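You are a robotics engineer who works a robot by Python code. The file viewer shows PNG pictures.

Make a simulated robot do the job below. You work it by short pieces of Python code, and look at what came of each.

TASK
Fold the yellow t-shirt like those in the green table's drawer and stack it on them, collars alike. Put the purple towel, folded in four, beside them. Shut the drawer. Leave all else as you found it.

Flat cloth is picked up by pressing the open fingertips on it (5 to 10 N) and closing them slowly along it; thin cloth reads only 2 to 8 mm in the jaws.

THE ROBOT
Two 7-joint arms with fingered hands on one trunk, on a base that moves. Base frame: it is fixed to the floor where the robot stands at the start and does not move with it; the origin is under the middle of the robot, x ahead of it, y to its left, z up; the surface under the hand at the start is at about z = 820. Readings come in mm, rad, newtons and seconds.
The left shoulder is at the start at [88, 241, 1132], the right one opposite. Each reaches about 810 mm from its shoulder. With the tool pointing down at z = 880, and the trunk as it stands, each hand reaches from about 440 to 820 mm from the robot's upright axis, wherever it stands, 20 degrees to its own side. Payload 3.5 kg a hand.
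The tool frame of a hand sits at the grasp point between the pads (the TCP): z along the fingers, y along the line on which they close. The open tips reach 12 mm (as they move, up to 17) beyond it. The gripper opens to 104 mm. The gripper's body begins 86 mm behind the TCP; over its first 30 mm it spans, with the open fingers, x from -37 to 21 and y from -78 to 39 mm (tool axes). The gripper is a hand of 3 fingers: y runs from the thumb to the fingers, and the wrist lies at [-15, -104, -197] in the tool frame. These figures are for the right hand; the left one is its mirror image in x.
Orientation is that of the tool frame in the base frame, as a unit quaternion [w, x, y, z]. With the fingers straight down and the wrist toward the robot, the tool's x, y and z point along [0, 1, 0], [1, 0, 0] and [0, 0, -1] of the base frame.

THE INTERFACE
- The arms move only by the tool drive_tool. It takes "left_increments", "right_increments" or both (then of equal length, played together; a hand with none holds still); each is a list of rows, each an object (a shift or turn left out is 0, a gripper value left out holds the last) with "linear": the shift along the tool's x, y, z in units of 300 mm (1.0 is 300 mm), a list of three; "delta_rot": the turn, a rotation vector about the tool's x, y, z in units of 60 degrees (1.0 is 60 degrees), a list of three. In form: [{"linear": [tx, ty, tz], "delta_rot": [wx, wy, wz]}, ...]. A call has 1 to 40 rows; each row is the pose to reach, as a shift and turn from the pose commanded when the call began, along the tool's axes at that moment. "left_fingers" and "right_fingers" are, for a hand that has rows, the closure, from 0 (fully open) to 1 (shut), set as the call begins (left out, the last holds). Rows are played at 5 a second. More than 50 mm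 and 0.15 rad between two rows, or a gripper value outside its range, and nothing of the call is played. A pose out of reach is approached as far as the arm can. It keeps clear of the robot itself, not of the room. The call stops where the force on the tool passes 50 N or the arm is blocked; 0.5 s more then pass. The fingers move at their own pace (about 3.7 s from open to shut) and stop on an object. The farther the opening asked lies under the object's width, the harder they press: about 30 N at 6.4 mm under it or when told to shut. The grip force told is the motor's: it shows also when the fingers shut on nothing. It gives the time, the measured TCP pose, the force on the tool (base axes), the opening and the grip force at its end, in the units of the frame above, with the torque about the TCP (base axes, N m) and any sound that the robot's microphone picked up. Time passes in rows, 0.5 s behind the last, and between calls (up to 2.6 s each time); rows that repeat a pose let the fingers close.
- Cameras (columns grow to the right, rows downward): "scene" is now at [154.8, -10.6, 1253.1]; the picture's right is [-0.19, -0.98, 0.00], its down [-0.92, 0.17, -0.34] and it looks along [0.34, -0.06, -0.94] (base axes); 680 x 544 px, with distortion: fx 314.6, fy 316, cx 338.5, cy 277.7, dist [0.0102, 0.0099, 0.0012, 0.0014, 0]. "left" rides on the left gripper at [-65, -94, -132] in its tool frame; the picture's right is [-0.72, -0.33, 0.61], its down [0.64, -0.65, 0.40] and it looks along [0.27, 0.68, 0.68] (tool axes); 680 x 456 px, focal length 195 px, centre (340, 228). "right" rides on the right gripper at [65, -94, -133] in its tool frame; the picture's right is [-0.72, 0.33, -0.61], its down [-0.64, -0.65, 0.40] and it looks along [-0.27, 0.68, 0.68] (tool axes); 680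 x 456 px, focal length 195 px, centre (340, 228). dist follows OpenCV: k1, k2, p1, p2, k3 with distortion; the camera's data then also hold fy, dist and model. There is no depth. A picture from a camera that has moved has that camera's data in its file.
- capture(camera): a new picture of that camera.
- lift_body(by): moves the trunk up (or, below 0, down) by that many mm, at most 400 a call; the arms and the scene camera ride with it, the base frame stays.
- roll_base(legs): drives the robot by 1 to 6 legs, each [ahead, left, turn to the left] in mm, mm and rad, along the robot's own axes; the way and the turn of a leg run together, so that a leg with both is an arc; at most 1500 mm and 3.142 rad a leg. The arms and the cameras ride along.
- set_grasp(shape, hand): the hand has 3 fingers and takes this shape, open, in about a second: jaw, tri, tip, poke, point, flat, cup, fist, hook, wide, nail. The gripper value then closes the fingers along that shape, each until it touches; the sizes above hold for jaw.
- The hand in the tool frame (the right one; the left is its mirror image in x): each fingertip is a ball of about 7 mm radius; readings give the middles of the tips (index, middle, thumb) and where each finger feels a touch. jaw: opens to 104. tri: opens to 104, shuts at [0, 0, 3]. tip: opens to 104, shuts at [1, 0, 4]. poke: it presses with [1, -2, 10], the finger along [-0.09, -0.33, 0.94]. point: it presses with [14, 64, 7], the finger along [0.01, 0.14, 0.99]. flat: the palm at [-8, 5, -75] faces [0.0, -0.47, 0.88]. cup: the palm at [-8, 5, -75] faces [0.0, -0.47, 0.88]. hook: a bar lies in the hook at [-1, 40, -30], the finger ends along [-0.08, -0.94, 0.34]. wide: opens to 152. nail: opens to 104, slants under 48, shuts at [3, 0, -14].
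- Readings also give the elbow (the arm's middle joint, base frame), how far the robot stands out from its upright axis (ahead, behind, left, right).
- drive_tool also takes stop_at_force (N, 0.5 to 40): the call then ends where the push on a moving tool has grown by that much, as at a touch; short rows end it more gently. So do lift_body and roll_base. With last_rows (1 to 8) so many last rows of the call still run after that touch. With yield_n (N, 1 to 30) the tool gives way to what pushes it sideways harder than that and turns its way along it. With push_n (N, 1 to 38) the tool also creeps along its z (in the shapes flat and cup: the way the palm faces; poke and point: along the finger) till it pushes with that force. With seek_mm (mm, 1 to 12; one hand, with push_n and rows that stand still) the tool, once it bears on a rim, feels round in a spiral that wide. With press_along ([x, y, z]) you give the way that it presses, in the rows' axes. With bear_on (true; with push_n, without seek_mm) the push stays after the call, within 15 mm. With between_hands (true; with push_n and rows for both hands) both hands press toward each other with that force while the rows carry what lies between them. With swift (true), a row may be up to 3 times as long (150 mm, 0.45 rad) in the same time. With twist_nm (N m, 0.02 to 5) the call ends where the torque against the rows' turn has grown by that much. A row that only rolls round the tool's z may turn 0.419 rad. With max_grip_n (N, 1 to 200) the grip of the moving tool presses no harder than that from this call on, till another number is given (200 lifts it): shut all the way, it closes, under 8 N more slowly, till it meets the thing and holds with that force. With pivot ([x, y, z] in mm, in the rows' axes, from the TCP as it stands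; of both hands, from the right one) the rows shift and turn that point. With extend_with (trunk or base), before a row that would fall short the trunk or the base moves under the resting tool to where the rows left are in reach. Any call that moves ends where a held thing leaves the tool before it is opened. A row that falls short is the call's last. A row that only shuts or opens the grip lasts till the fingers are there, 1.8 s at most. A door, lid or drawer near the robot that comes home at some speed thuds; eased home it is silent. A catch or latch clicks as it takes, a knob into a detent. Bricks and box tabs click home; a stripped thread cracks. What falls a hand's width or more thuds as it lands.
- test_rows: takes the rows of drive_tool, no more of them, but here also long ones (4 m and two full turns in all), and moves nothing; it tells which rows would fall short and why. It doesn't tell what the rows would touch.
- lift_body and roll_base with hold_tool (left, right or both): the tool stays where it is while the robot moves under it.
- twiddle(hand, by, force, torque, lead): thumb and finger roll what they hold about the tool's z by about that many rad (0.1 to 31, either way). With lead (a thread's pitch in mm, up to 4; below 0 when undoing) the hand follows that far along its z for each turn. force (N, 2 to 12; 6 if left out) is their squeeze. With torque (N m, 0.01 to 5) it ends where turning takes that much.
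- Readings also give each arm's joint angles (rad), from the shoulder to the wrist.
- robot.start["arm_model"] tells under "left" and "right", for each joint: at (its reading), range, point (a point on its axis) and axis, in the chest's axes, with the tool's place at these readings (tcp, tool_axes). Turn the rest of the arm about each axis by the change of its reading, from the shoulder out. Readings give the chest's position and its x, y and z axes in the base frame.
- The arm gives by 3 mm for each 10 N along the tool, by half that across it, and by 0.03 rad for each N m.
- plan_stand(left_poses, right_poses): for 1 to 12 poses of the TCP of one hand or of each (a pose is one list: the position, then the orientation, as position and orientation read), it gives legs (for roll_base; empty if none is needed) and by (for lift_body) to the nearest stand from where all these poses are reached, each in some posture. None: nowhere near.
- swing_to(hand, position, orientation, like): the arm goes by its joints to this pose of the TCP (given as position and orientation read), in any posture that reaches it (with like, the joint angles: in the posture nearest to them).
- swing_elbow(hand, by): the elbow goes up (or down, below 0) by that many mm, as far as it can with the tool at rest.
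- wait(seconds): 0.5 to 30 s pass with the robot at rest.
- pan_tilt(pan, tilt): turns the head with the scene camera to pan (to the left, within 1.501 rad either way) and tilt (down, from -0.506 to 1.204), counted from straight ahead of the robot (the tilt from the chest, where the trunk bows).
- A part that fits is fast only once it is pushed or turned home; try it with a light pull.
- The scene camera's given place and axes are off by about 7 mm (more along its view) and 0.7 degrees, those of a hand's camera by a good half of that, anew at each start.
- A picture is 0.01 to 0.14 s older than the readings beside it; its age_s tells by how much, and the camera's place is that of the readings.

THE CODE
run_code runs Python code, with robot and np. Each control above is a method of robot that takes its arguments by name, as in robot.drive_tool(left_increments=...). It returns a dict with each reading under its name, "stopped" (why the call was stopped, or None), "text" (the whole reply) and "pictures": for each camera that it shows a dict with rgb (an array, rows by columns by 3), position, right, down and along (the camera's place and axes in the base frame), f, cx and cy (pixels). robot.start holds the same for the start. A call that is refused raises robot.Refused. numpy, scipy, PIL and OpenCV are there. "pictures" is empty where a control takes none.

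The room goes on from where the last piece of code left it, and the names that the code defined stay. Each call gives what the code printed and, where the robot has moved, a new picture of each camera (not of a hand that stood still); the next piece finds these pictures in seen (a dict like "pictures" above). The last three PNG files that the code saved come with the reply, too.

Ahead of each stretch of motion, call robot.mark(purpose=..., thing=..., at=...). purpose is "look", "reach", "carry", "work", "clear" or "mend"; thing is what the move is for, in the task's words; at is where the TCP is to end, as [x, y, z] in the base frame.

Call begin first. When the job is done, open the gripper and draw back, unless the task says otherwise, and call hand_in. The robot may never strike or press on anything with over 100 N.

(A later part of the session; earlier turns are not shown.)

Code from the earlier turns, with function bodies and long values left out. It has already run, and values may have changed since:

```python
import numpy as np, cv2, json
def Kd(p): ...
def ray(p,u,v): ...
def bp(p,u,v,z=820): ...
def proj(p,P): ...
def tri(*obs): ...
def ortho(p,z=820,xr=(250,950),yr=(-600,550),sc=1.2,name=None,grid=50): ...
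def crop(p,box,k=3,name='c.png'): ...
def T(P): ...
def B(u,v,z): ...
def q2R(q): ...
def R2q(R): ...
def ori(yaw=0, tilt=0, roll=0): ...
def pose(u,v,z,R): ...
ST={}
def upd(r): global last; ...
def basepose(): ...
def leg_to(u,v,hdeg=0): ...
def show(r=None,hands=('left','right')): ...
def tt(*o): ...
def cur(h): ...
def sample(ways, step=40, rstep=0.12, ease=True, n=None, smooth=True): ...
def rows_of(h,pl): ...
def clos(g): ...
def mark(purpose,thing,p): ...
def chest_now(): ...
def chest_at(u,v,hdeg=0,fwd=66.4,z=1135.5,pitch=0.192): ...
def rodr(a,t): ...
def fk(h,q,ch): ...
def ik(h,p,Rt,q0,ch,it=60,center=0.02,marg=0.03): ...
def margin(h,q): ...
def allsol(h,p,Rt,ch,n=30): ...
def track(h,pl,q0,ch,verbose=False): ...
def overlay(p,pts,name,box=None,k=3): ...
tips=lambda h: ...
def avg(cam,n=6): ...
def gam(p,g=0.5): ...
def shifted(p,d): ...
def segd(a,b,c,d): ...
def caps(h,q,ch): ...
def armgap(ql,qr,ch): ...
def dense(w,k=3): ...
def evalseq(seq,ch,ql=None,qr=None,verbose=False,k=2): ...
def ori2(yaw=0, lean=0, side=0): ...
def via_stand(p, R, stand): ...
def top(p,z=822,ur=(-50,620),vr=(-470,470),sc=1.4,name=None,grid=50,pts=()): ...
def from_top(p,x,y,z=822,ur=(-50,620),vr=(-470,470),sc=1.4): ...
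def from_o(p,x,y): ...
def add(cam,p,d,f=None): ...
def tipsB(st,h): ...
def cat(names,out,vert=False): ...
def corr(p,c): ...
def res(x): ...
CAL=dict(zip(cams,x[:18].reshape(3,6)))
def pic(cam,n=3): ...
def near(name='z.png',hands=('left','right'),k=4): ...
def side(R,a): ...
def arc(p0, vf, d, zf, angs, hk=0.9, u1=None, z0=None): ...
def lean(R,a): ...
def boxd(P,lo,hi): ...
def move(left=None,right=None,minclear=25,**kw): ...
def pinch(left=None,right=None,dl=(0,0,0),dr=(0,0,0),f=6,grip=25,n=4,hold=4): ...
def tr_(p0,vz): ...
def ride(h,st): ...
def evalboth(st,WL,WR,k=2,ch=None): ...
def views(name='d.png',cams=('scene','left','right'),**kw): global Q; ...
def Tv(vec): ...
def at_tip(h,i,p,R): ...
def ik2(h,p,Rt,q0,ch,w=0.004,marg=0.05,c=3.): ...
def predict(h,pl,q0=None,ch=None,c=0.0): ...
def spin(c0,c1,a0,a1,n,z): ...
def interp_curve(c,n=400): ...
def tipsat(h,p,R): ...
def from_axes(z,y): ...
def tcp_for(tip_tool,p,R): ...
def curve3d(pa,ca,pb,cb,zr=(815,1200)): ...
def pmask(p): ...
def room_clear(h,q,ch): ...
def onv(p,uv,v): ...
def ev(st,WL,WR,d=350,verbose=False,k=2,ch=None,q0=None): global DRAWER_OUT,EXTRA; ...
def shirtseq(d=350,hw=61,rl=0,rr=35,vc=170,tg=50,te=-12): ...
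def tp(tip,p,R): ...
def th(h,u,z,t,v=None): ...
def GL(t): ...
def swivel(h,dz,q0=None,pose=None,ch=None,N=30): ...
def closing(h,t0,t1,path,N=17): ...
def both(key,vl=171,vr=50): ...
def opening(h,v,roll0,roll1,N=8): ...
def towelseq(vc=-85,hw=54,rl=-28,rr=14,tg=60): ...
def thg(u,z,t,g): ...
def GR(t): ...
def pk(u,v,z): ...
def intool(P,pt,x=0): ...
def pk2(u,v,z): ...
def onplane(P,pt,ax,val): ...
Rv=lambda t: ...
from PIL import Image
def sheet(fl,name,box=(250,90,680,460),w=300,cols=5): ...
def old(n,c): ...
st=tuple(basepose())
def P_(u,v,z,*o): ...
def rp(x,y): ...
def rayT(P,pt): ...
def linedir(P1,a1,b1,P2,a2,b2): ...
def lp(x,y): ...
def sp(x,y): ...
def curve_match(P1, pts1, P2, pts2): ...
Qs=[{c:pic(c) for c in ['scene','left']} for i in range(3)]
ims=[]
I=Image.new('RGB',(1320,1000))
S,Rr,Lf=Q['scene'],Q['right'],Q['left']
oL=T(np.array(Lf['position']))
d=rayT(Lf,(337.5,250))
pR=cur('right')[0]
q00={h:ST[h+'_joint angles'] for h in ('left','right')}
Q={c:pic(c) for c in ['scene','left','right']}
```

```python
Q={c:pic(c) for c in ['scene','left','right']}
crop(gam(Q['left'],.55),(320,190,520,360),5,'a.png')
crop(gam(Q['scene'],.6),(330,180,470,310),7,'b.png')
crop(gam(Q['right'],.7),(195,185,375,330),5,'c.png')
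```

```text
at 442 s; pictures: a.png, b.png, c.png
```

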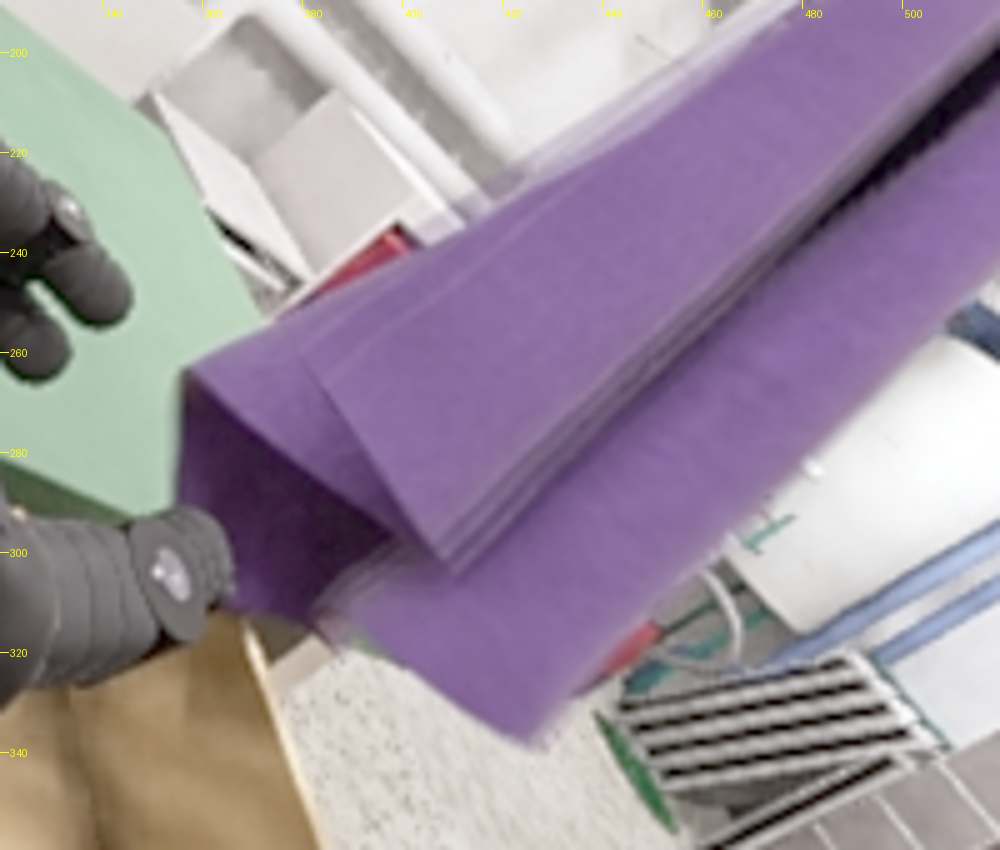

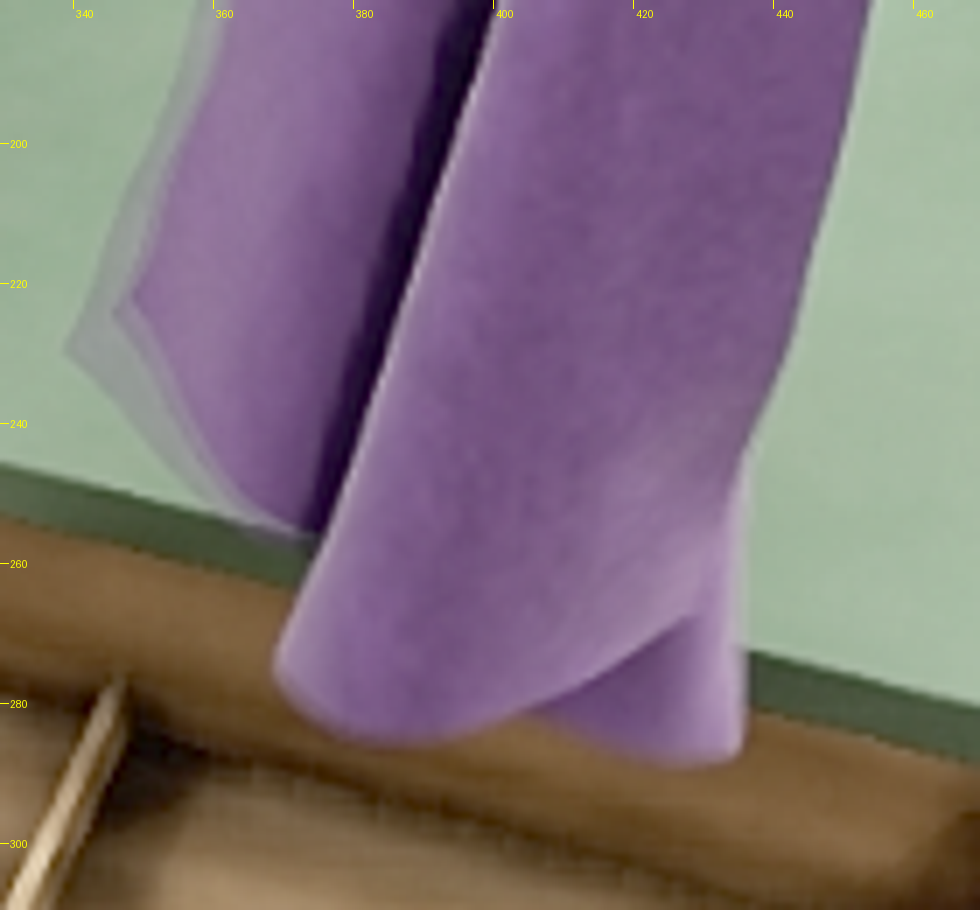

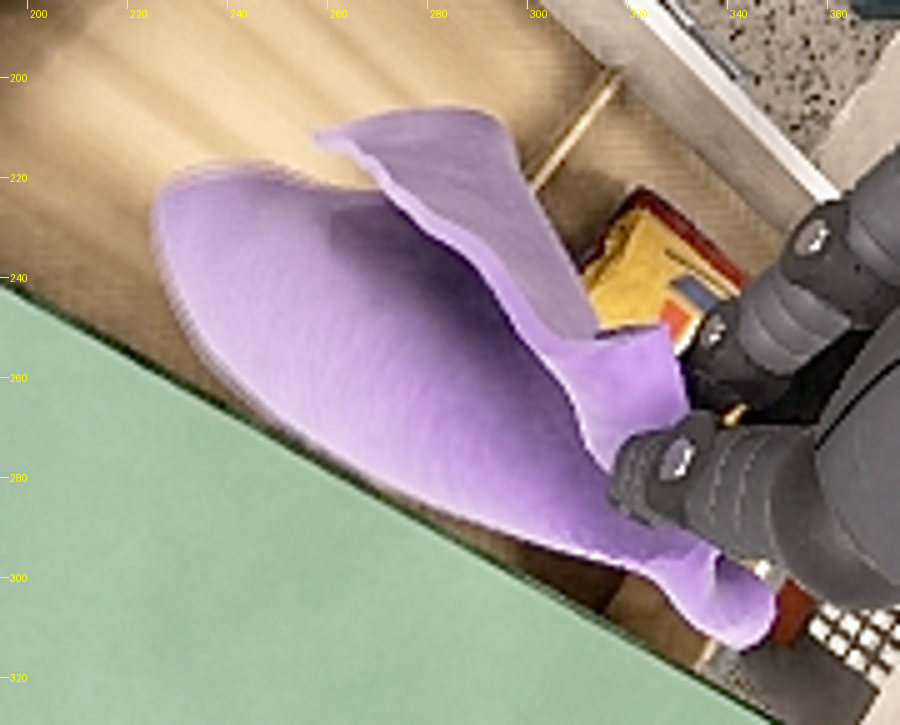

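```python
r=upd(robot.wait(seconds=4))
Q={c:pic(c) for c in ['scene','left','right']}
crop(gam(Q['left'],.55),(320,190,520,360),5,'a.png')
crop(gam(Q['scene'],.6),(330,160,470,310),6,'b.png')
crop(gam(Q['right'],.7),(195,185,375,330),5,'c.png')
```

```text
at 450 s; pictures: scene, a.png, b.png, c.png
```

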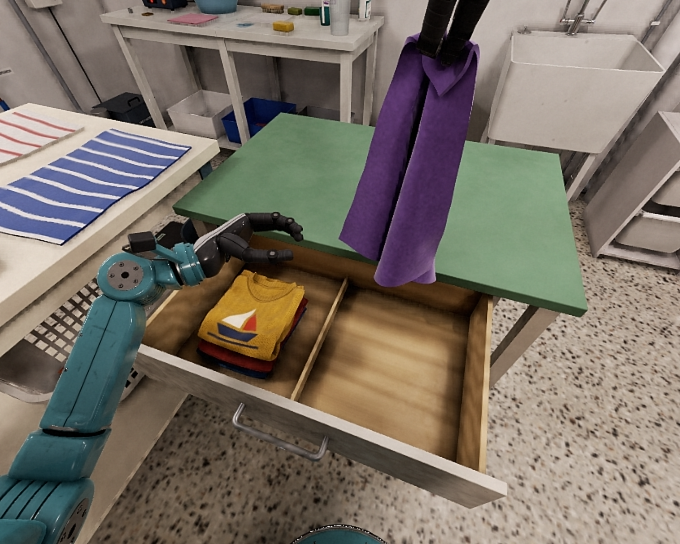

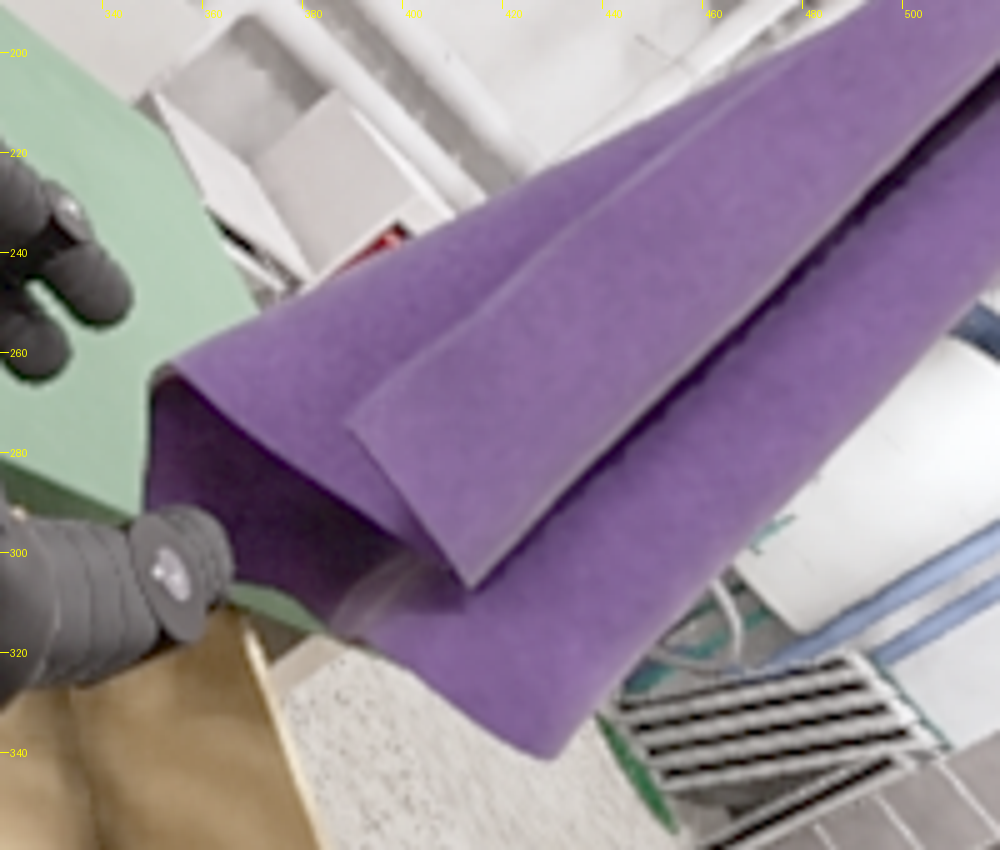

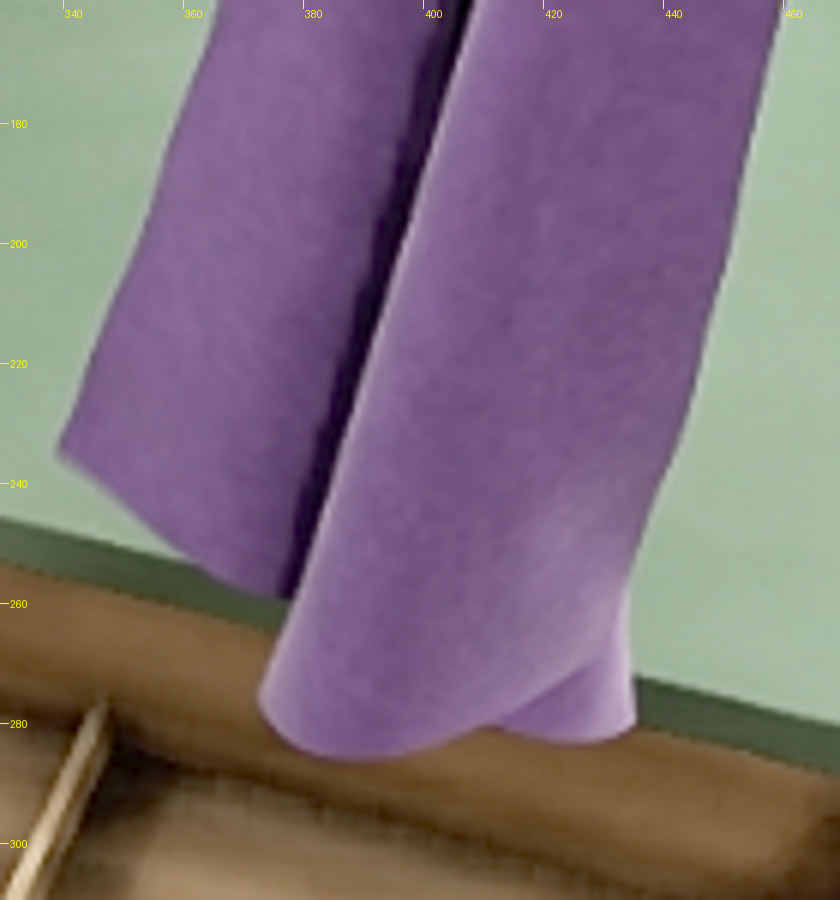

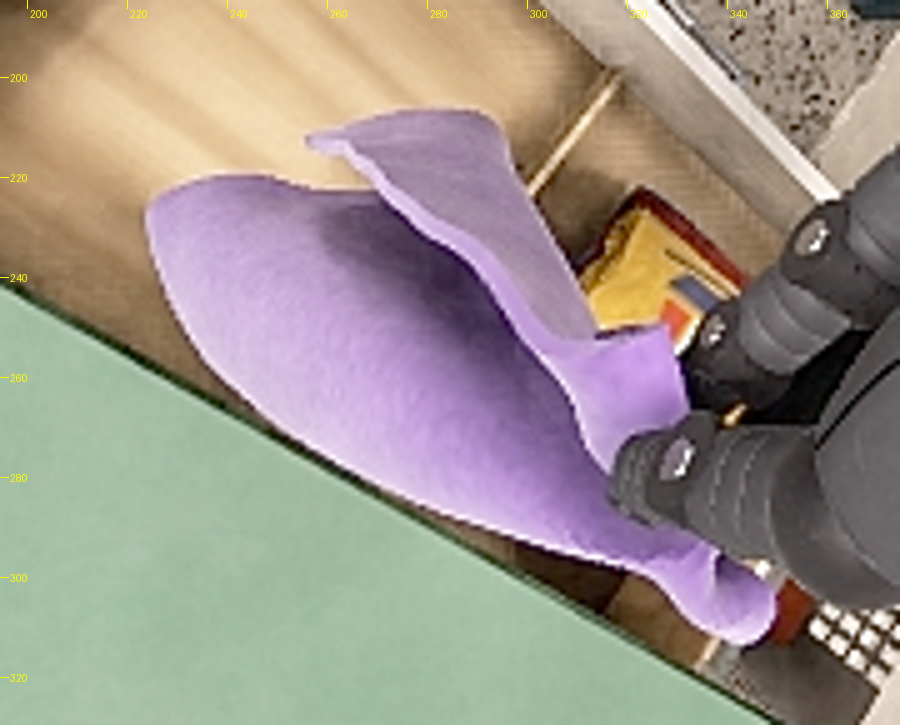

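```python
Q={c:pic(c) for c in ['scene','left']};S,Lf=Q['scene'],Q['left']
crop(gam(Lf,.55),(360,220,470,330),8,'a.png')
crop(gam(S,.6),(325,190,405,275),10,'b.png')
def lp(x,y): return (320+x/5-.5,190+y/5-.5)
def sp(x,y): return (330+x/6-.5,160+y/6-.5)
c4=tt((S,*sp(55,455)),(Lf,*lp(345,425)))
tt((S,*sp(262,596)),(Lf,*lp(472,588)))
curve_match(Lf,[lp(*p) for p in [(400,375),(470,315),(560,235),(660,160)]],S,[sp(*p) for p in [(55,455),(110,310),(165,160),(215,10)]])
```

```text
[-140.   -27.3  979.3] [1.6, 1.6]
[-157.1  -85.9  968. ] [0.6, 0.6]
[400. 264.] [-137.  -31.  994.] 0.0 [341. 228.]
[414. 252.] [-133.  -36. 1013.] 0.1 [346. 216.]
[432. 236.] [-126.  -42. 1038.] 0.3 [352. 200.]
[452. 222.] [-122.  -48. 1065.] 0.1 [359. 181.]
at 450 s; pictures: a.png, b.png
```

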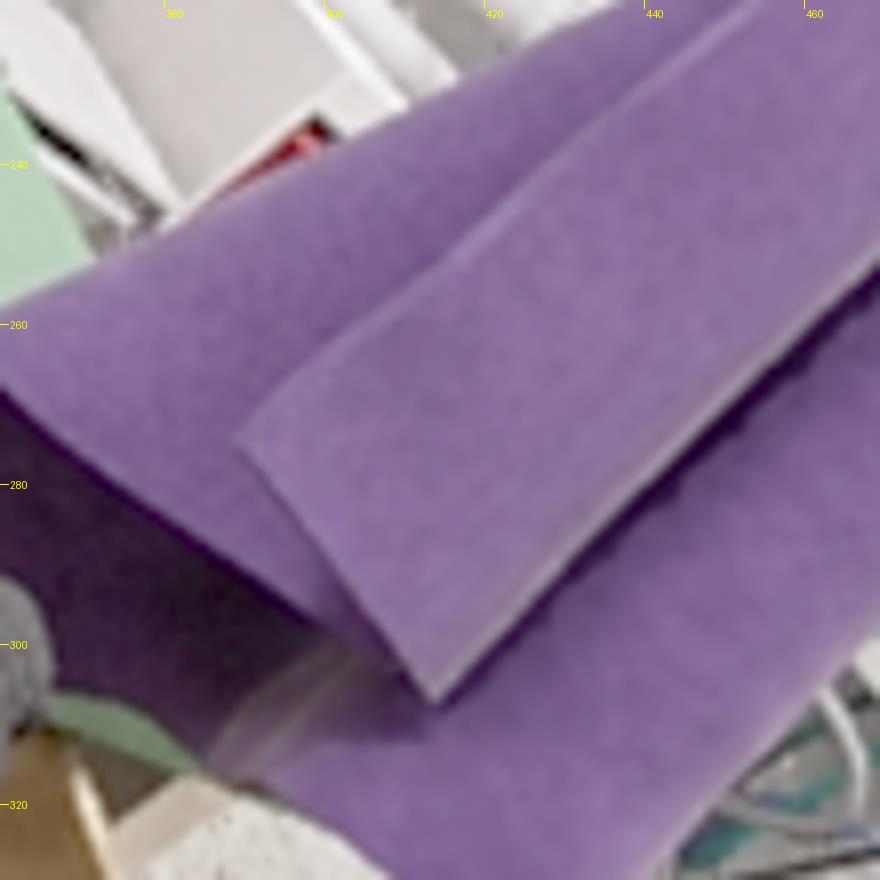

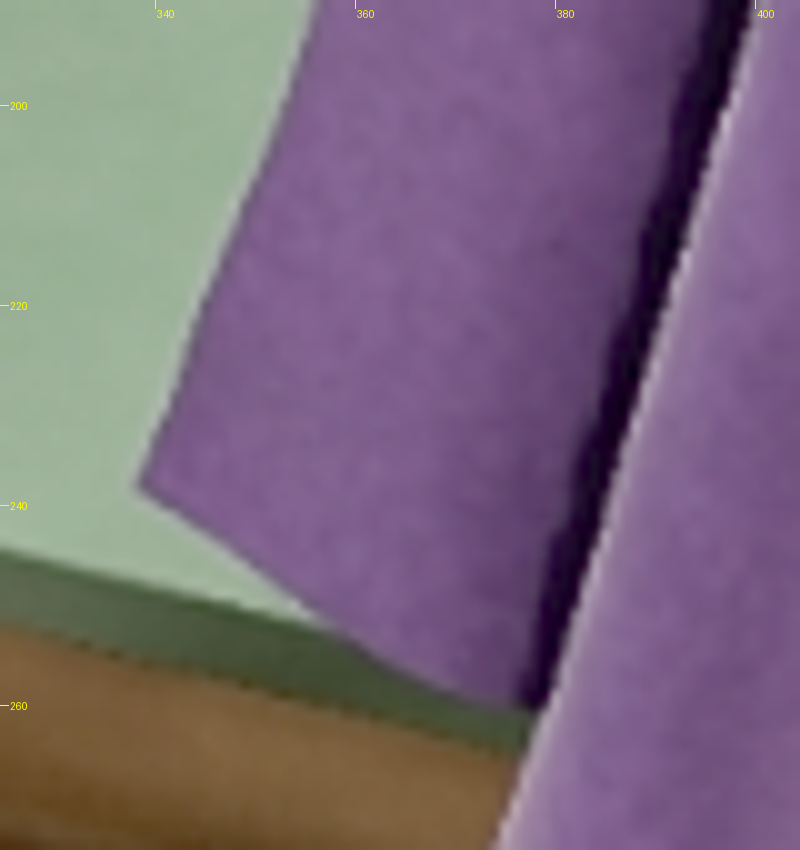

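```python
c4=tt((S,337.8,237.7),(Lf,388.5,273.8))
g=c4+19*np.array([-0.27,-0.94,-0.18])+19*np.array([0.2,-0.25,0.95]);Ro=ori(-3,0,-96);zz=Tv(Ro.apply([0,0,1]));print(g,zz)
mark('mend','purple towel',g)
r=move(left=[(g-40*zz,Ro),(g,Ro)],step=30,lf=clos(34))
Q={c:pic(c,1) for c in ['scene','left']}
crop(gam(Q['left'],.55),(260,180,460,360),5,'a.png')
crop(gam(Q['scene'],.6),(295,170,405,285),8,'b.png')
```

```text
[-141.5  -26.5  978.5] [0.5, 0.5]
[-142.8  -49.1  993.1] [-0.1 -1.   0.1]
t 451.1 stopped None base [-636.7 -205.4   19.6] chest [-283.4, 10.1, 1137.0] trunk [-231.0, 523.0]
  left T [-143.1  -49.1  992.8] F [-1.3  2.7  3.3] gap 32.2 grip 0.0 elbow [-505.3  159.6  880. ] q [0.65, 0.23, -0.38, 1.61, 1.77, -0.92, 0.48]
  extra {"left joints allow a turn about the tool's z of": [1.396, -2.269]}
at 452 s; pictures: scene, left, a.png, b.png
```

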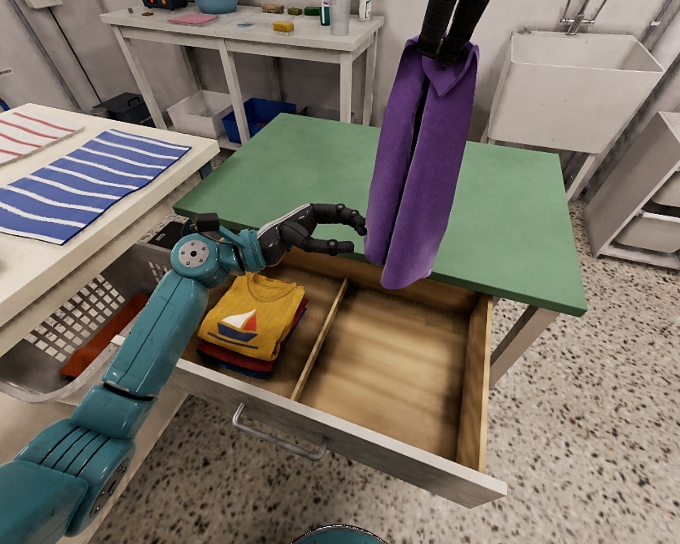

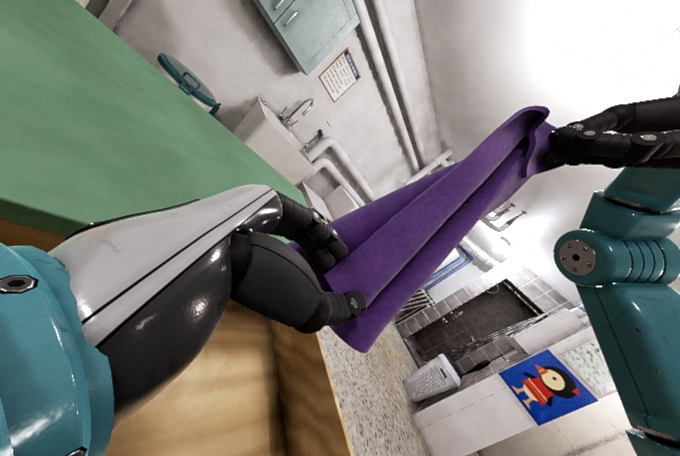

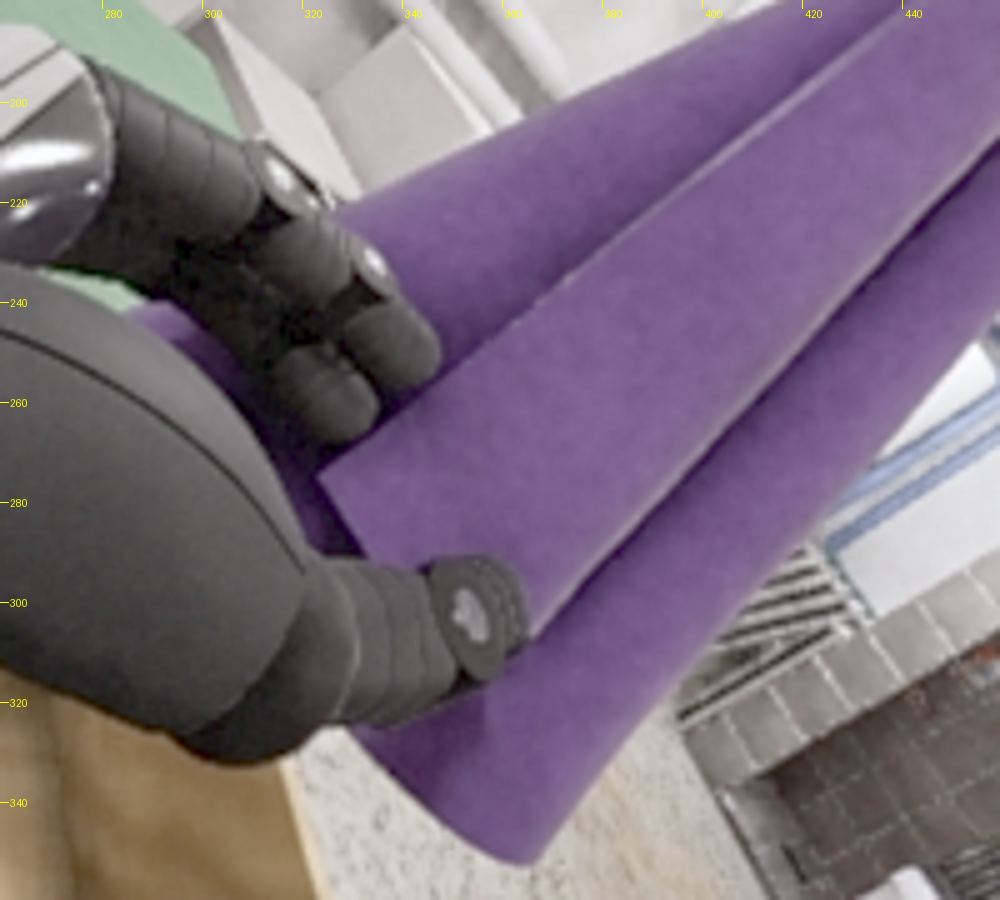

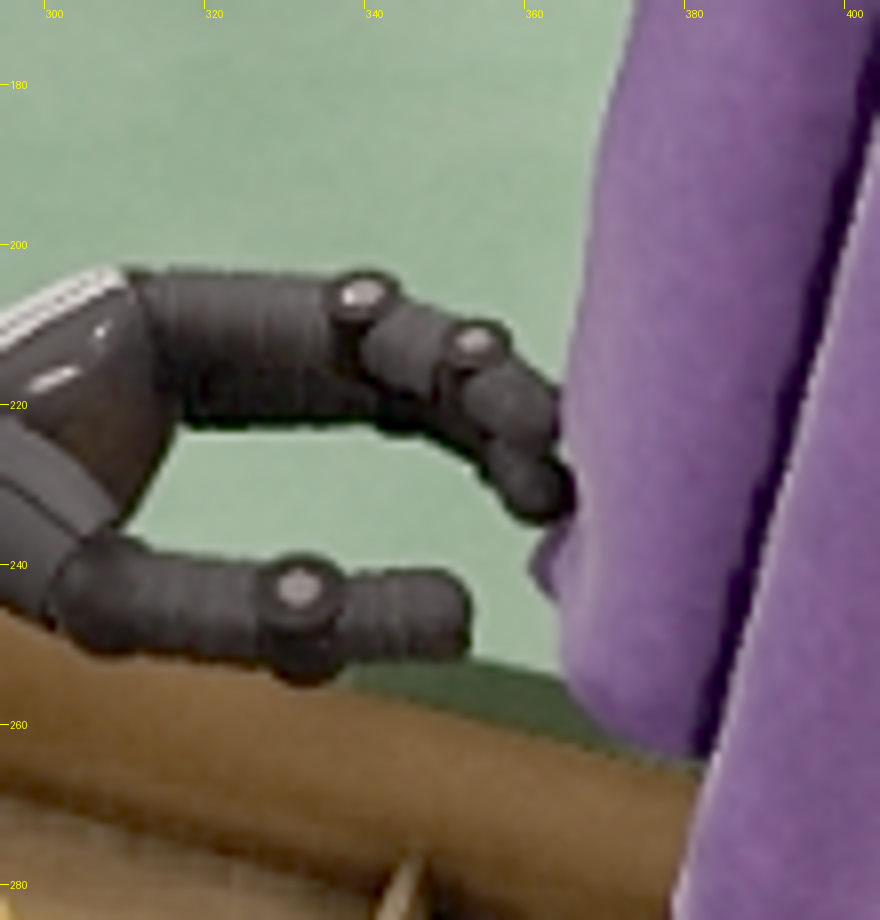

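```python
Q={c:pic(c,2) for c in ['scene','left']};S,Lf=Q['scene'],Q['left']
crop(gam(Q['left'],.55),(280,200,420,340),7,'a.png')
crop(gam(Q['scene'],.6),(320,190,400,275),10,'b.png')
print(tipsat('left',*cur('left')))
```

```text
[array([-119.7,  -53.7,  999.1]), array([-119.2,  -55.4,  981.5]), array([-167.2,  -50.9,  993.6])]
at 455 s; pictures: a.png, b.png
```

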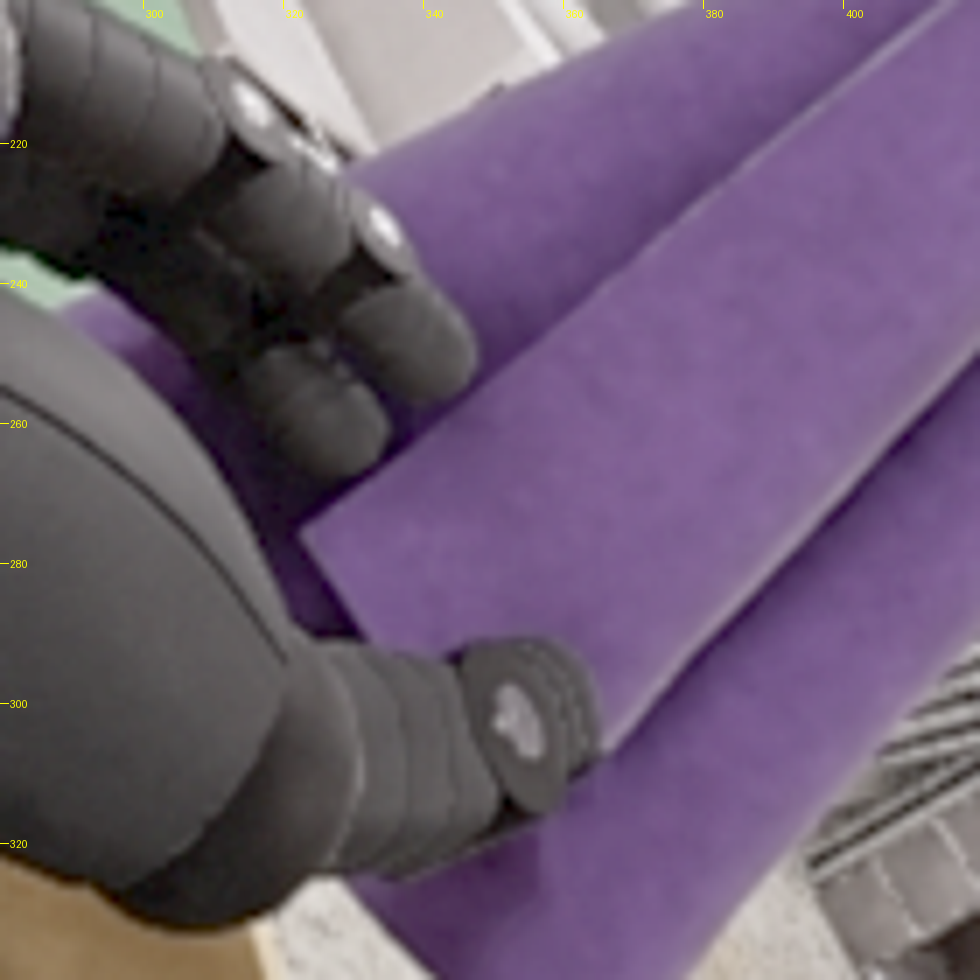

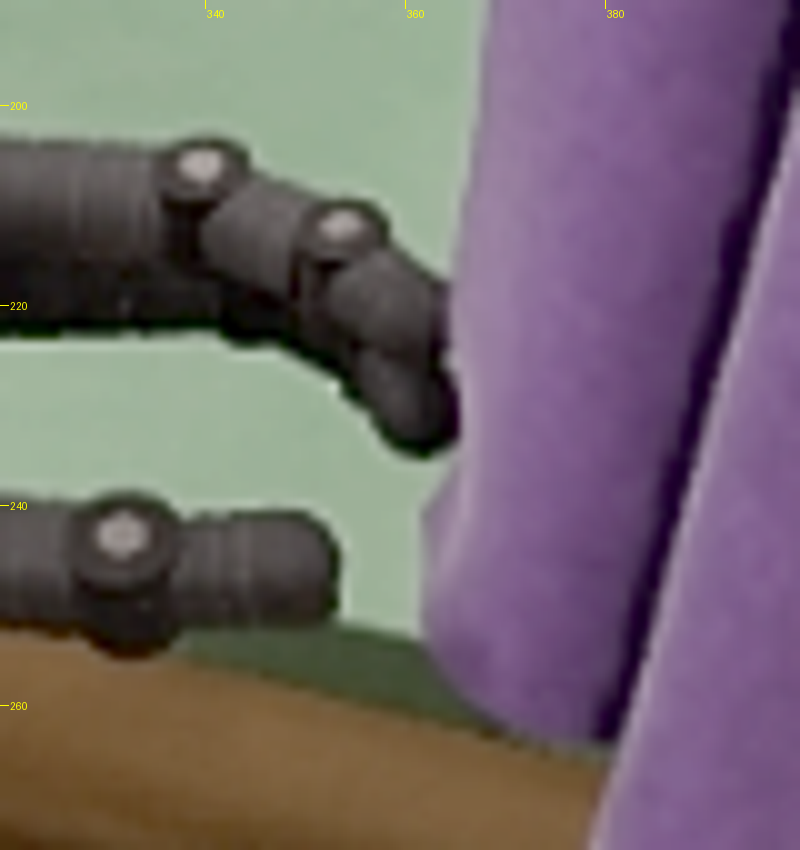

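```python
tt((S,361.5,241),(Lf,322,275))
r=move(left=[(g-16*zz+[6,0,0],Ro)],n=3,hold=2,ease=False,lf=clos(58))
Q={c:pic(c,2) for c in ['scene','left']};S,Lf=Q['scene'],Q['left']
crop(gam(Q['left'],.55),(280,200,420,340),7,'a.png')
crop(gam(Q['scene'],.6),(310,190,400,275),10,'b.png')
print(tipsat('left',*cur('left')))
```

```text
[-127.6  -59.4  970.2] [0.2, 0.2]
t 457.4 stopped None base [-636.7 -205.4   19.6] chest [-283.3, 10.1, 1137.0] trunk [-231.0, 523.0]
  left T [-135.8  -33.2  992. ] F [-1.5  2.5  3.7] gap 55.8 grip 0.1 elbow [-500.5  163.6  883.9] q [0.67, 0.24, -0.36, 1.56, 1.8, -0.96, 0.45]
  extra {'left_mean force': [-0.93, 2.33, 3.8], 'right_mean force': [0.46, 2.09, 0.54], "left joints allow a turn about the tool's z of": [1.396, -2.269]}
[array([-100.4,  -39.4,  998.7]), array([-100.6,  -39.9,  981.7]), array([-172.4,  -34. ,  992.6])]
at 458 s; pictures: scene, left, a.png, b.png
```

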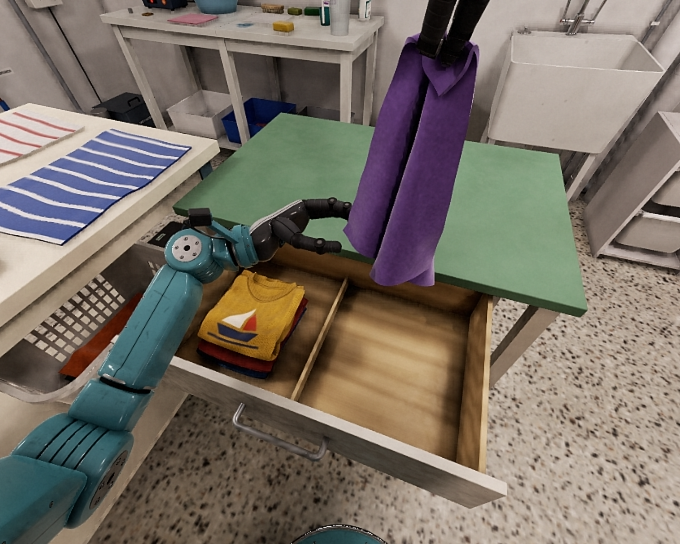

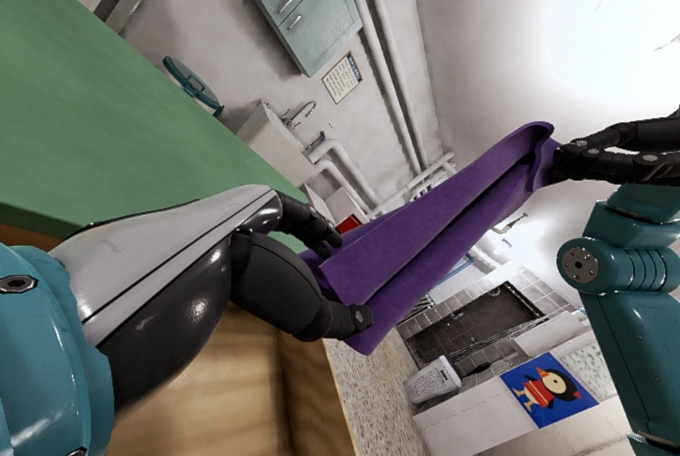

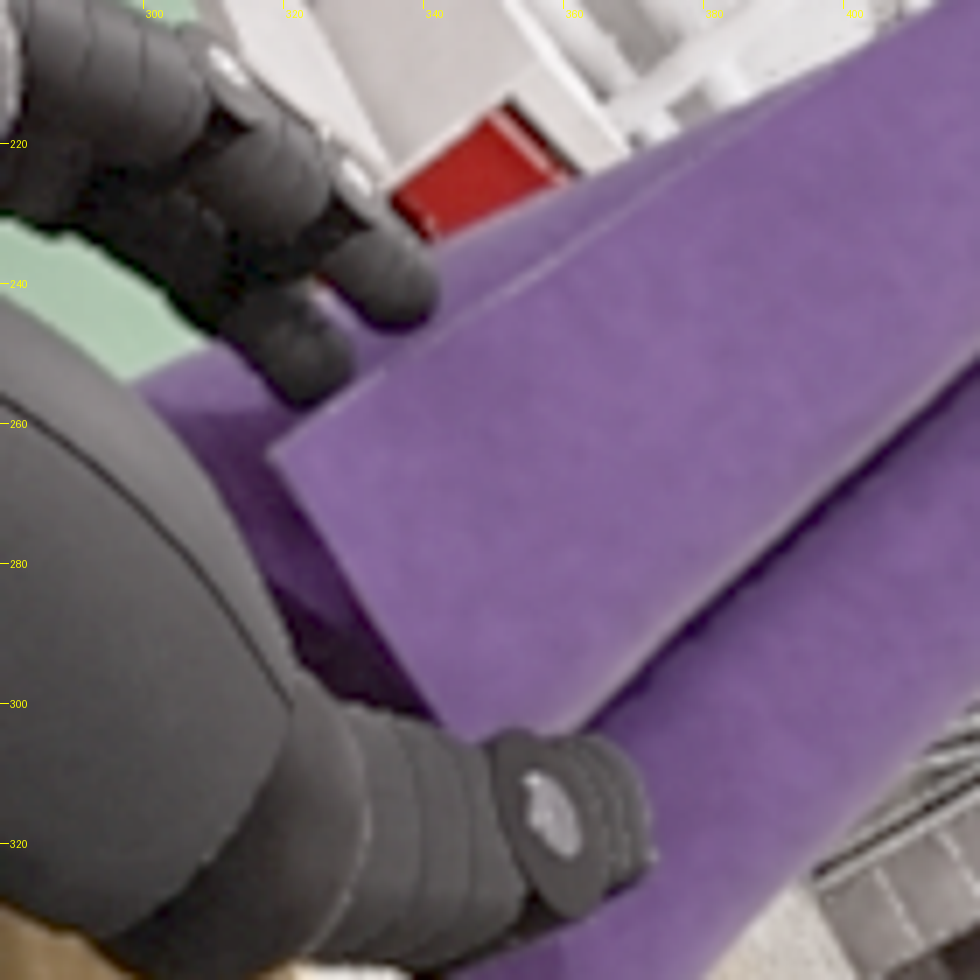

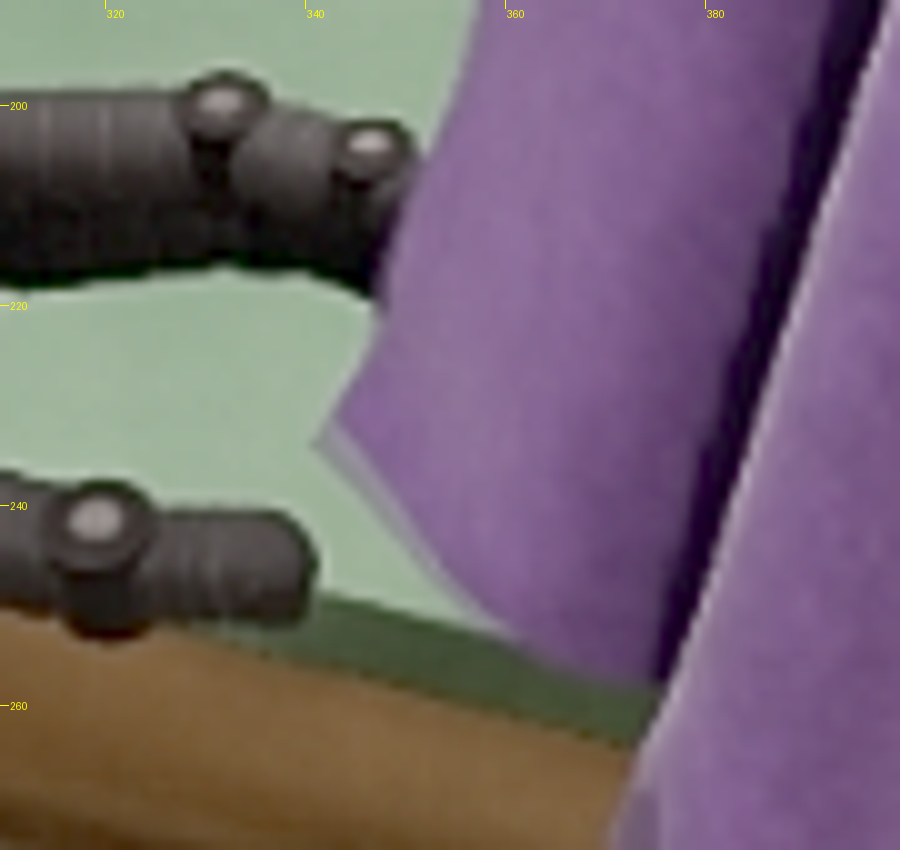

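```python
c4=tt((S,341.5,232.5),(Lf,317,264))
r=move(left=[((-134,-45,991),Ro)],n=3,hold=8,ease=False,lf=1,max_grip_n=25)
Q={c:pic(c,2) for c in ['scene','left']};S,Lf=Q['scene'],Q['left']
crop(gam(Q['left'],.55),(280,200,420,340),7,'a.png')
crop(gam(Q['scene'],.6),(310,190,400,275),10,'b.png')
print(tipsat('left',*cur('left')),ST['left_fingertips'])
```

```text
[-121.6  -25.7  975.5] [2.8, 2.8]
t 461.6 stopped None base [-636.7 -205.4   19.6] chest [-283.4, 10.1, 1137.0] trunk [-231.0, 523.0]
  left T [-134.3  -44.8  990.7] F [-1.4  2.   4.2] gap 0.0 grip 25.1 elbow [-498.9  156.7  882. ] q [0.67, 0.22, -0.37, 1.56, 1.79, -0.94, 0.44]
  extra {'left_mean force': [-0.88, 2.39, 3.92], 'right_mean force': [0.46, 2.16, 0.52], "left joints allow a turn about the tool's z of": [1.396, -2.269]}
[array([-132.7,  -47.9,  997.4]), array([-135.2,  -50.1,  981.9]), array([-146.4,  -48.1,  990.7])] [[-6.3, 1.8, 3.7], [9.3, -0.7, 4.3], [0.4, -11.9, 3.9]]
at 462 s; pictures: scene, left, a.png, b.png
```

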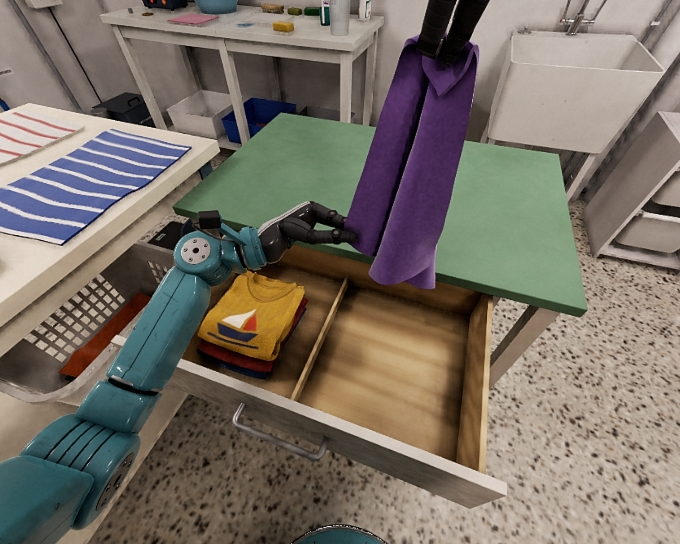

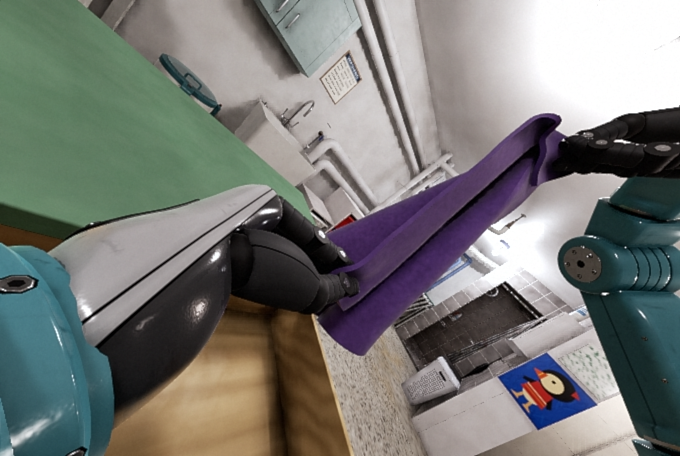

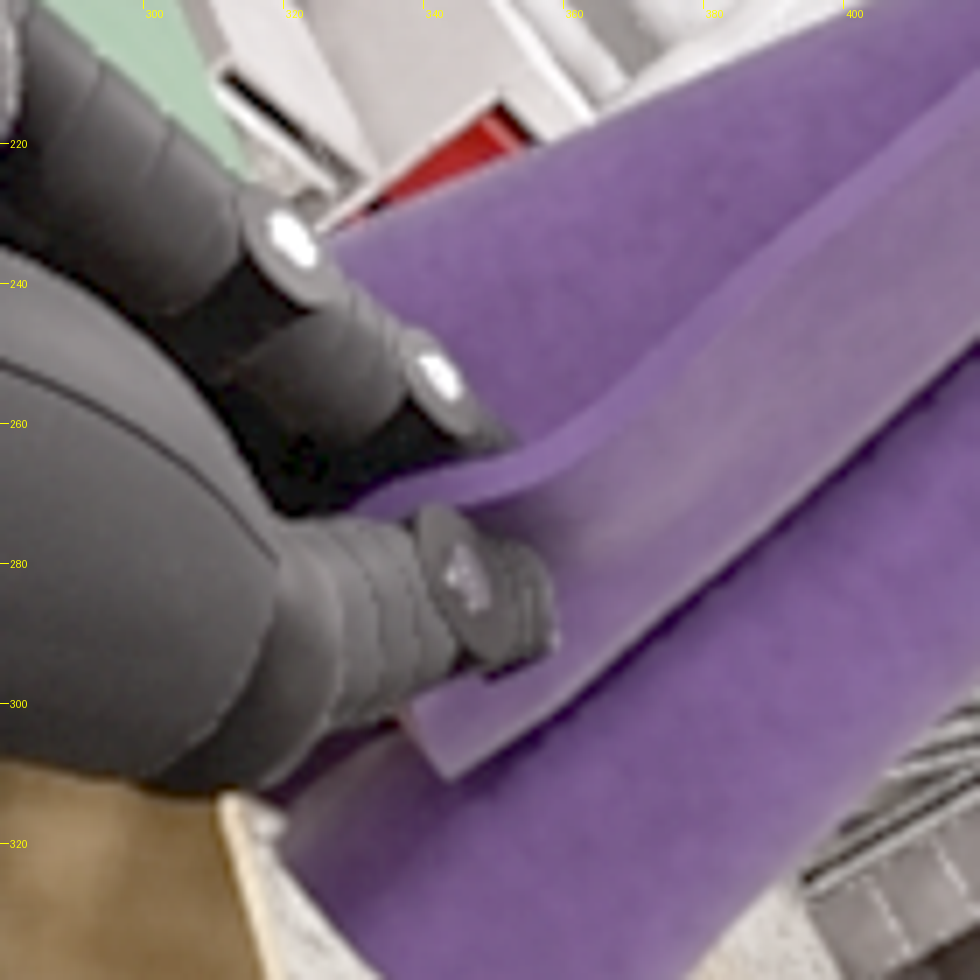

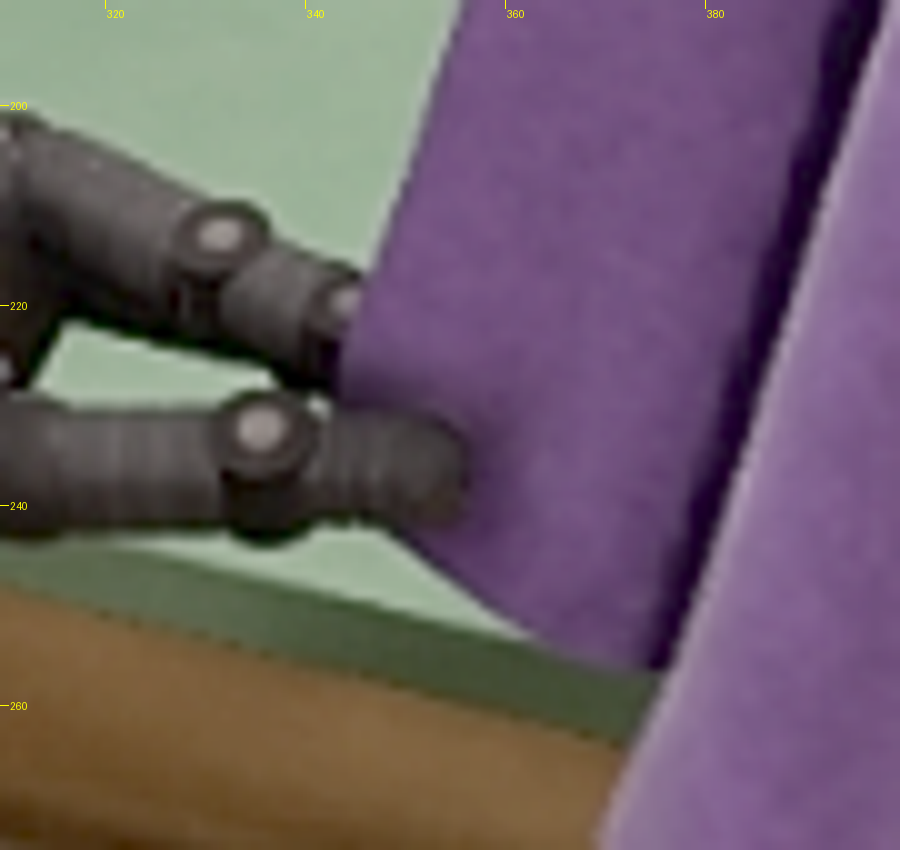

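```python
p443=corr(old(443,'scene'),CAL['scene'])
for px in [(260+31/2.1875,170+161/2.1875),(260+22/2.1875,170+296/2.1875),(260+394/2.1875,170+279/2.1875)]: print(np.round(onplane(p443,px,2,828)))
q00={h:ST[h+'_joint angles'] for h in ('left','right')}
v0=10;u0=5;W_=243
WL=[cur('left'),P_(-90,v0,1135,-5,40,-15),P_(u0-10,v0,1105,-5,45,-10),P_(u0+135,v0,970,-5,55,-10),P_(u0+90,v0,910,-5,55,-10),P_(u0+20,v0,848,-5,45,-10)]
WR=[cur('right'),P_(-90,v0-W_,1135,178,-30,-5),P_(u0-10,v0-W_,1105,178,-32,0),P_(u0+135,v0-W_,970,178,-48),P_(u0+90,v0-W_,910,178,-42),P_(u0+35,v0-W_,848,178,-25)]
qs=ev(st,WL,WR,d=340,verbose=True,ch=chest_now(),q0=q00,k=6)
mark('mend','purple towel',WL[1][0])
r=move(left=[WL[1]],right=[WR[1]],rstep=0.1,hold=1)
Q={c:pic(c,1) for c in ['scene','left','right']}
```

```text
[374. -29. 828.]
[211. -44. 828.]
[ 230. -355.  828.]
(np.float64(-636.7023631654184), np.float64(-205.3589071347326), np.float64(19.559239276068283))  | l err 0 marg 0.31 clear 56 fore/front | r err 0 marg 0.16 clear 132 wrist/green | gap 135
    l [0.67, 0.21, -0.37, 1.56, 1.79, -0.94, 0.44] 0 [-499.4  156.1  881.6] 68 fore/front
    l [1.24, 0.39, -0.63, 2.01, 0.65, -1.17, 0.66] 0 [-421.7  233.  1011.9] 167 upper/front
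    l [1.24, 0.27, -0.72, 1.71, 0.45, -0.91, 0.57] 0 [-401.4  200.5 1004.7] 154 upper/front
    l [1.39, -0.09, -1.03, 0.47, 0.4, 0.15, 0.6] 0 [-347.8   97.  1038.1] 132 fore/green
    l [1.09, 0.01, -0.8, 0.84, 0.31, 0.05, 0.39] 0 [-392.2  120.   960.9] 86 wrist/green
    l [0.85, 0.15, -0.75, 1.24, 0.26, -0.24, 0.39] 0 [-451.4  142.7  907.5] 56 fore/front
    r [2.33, 0.33, -1.41, 1.21, 2.14, -1.85, -1.69] 0 [-214.8 -385.8 1295.5] 304 upper/front
    r [2.39, 0.63, -1.75, 1.49, 2.2, -1.78, -1.91] 0 [-216.4 -476.6 1280.7] 304 upper/front
    r [2.32, 0.46, -1.92, 1.11, 2.12, -1.77, -2.16] 0 [-202.7 -423.  1273.8] 304 upper/front
    r [1.95, 0.31, -1.91, 0.66, 1.77, -1.4, -2.43] 0 [-172.8 -364.9 1178.2] 239 wrist/green
    r [1.86, 0.43, -1.82, 0.93, 1.7, -1.4, -2.27] 0 [-167.8 -400.3 1153.1] 185 wrist/green
    r [1.71, 0.38, -1.75, 0.8, 1.82, -1.55, -2.37] 0 [-168.1 -385.9 1114.6] 132 wrist/green
t 466.6 stopped None base [-636.7 -205.4   19.6] chest [-283.1, 10.1, 1136.1] trunk [-231.0, 523.0]
  left T [ -89.3    9.7 1134.9] F [-2.4  0.8  1.6] gap 0.0 grip 24.8 elbow [-423.1  240.2 1019. ] q [1.27, 0.42, -0.66, 2.01, 0.66, -1.15, 0.68]
  right T [ -90.1 -233.3 1134.6] F [-0.2  2.3  0.9] gap 0.0 grip 20.0 elbow [-203.8 -474.  1258. ] q [2.27, 0.65, -1.57, 1.49, 2.11, -1.86, -1.85]
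  extra {"left joints allow a turn about the tool's z of": [3.491, -2.269], "right joints allow a turn about the tool's z of": [4.363, -1.396]}
at 467 s; pictures: scene, right, left
```

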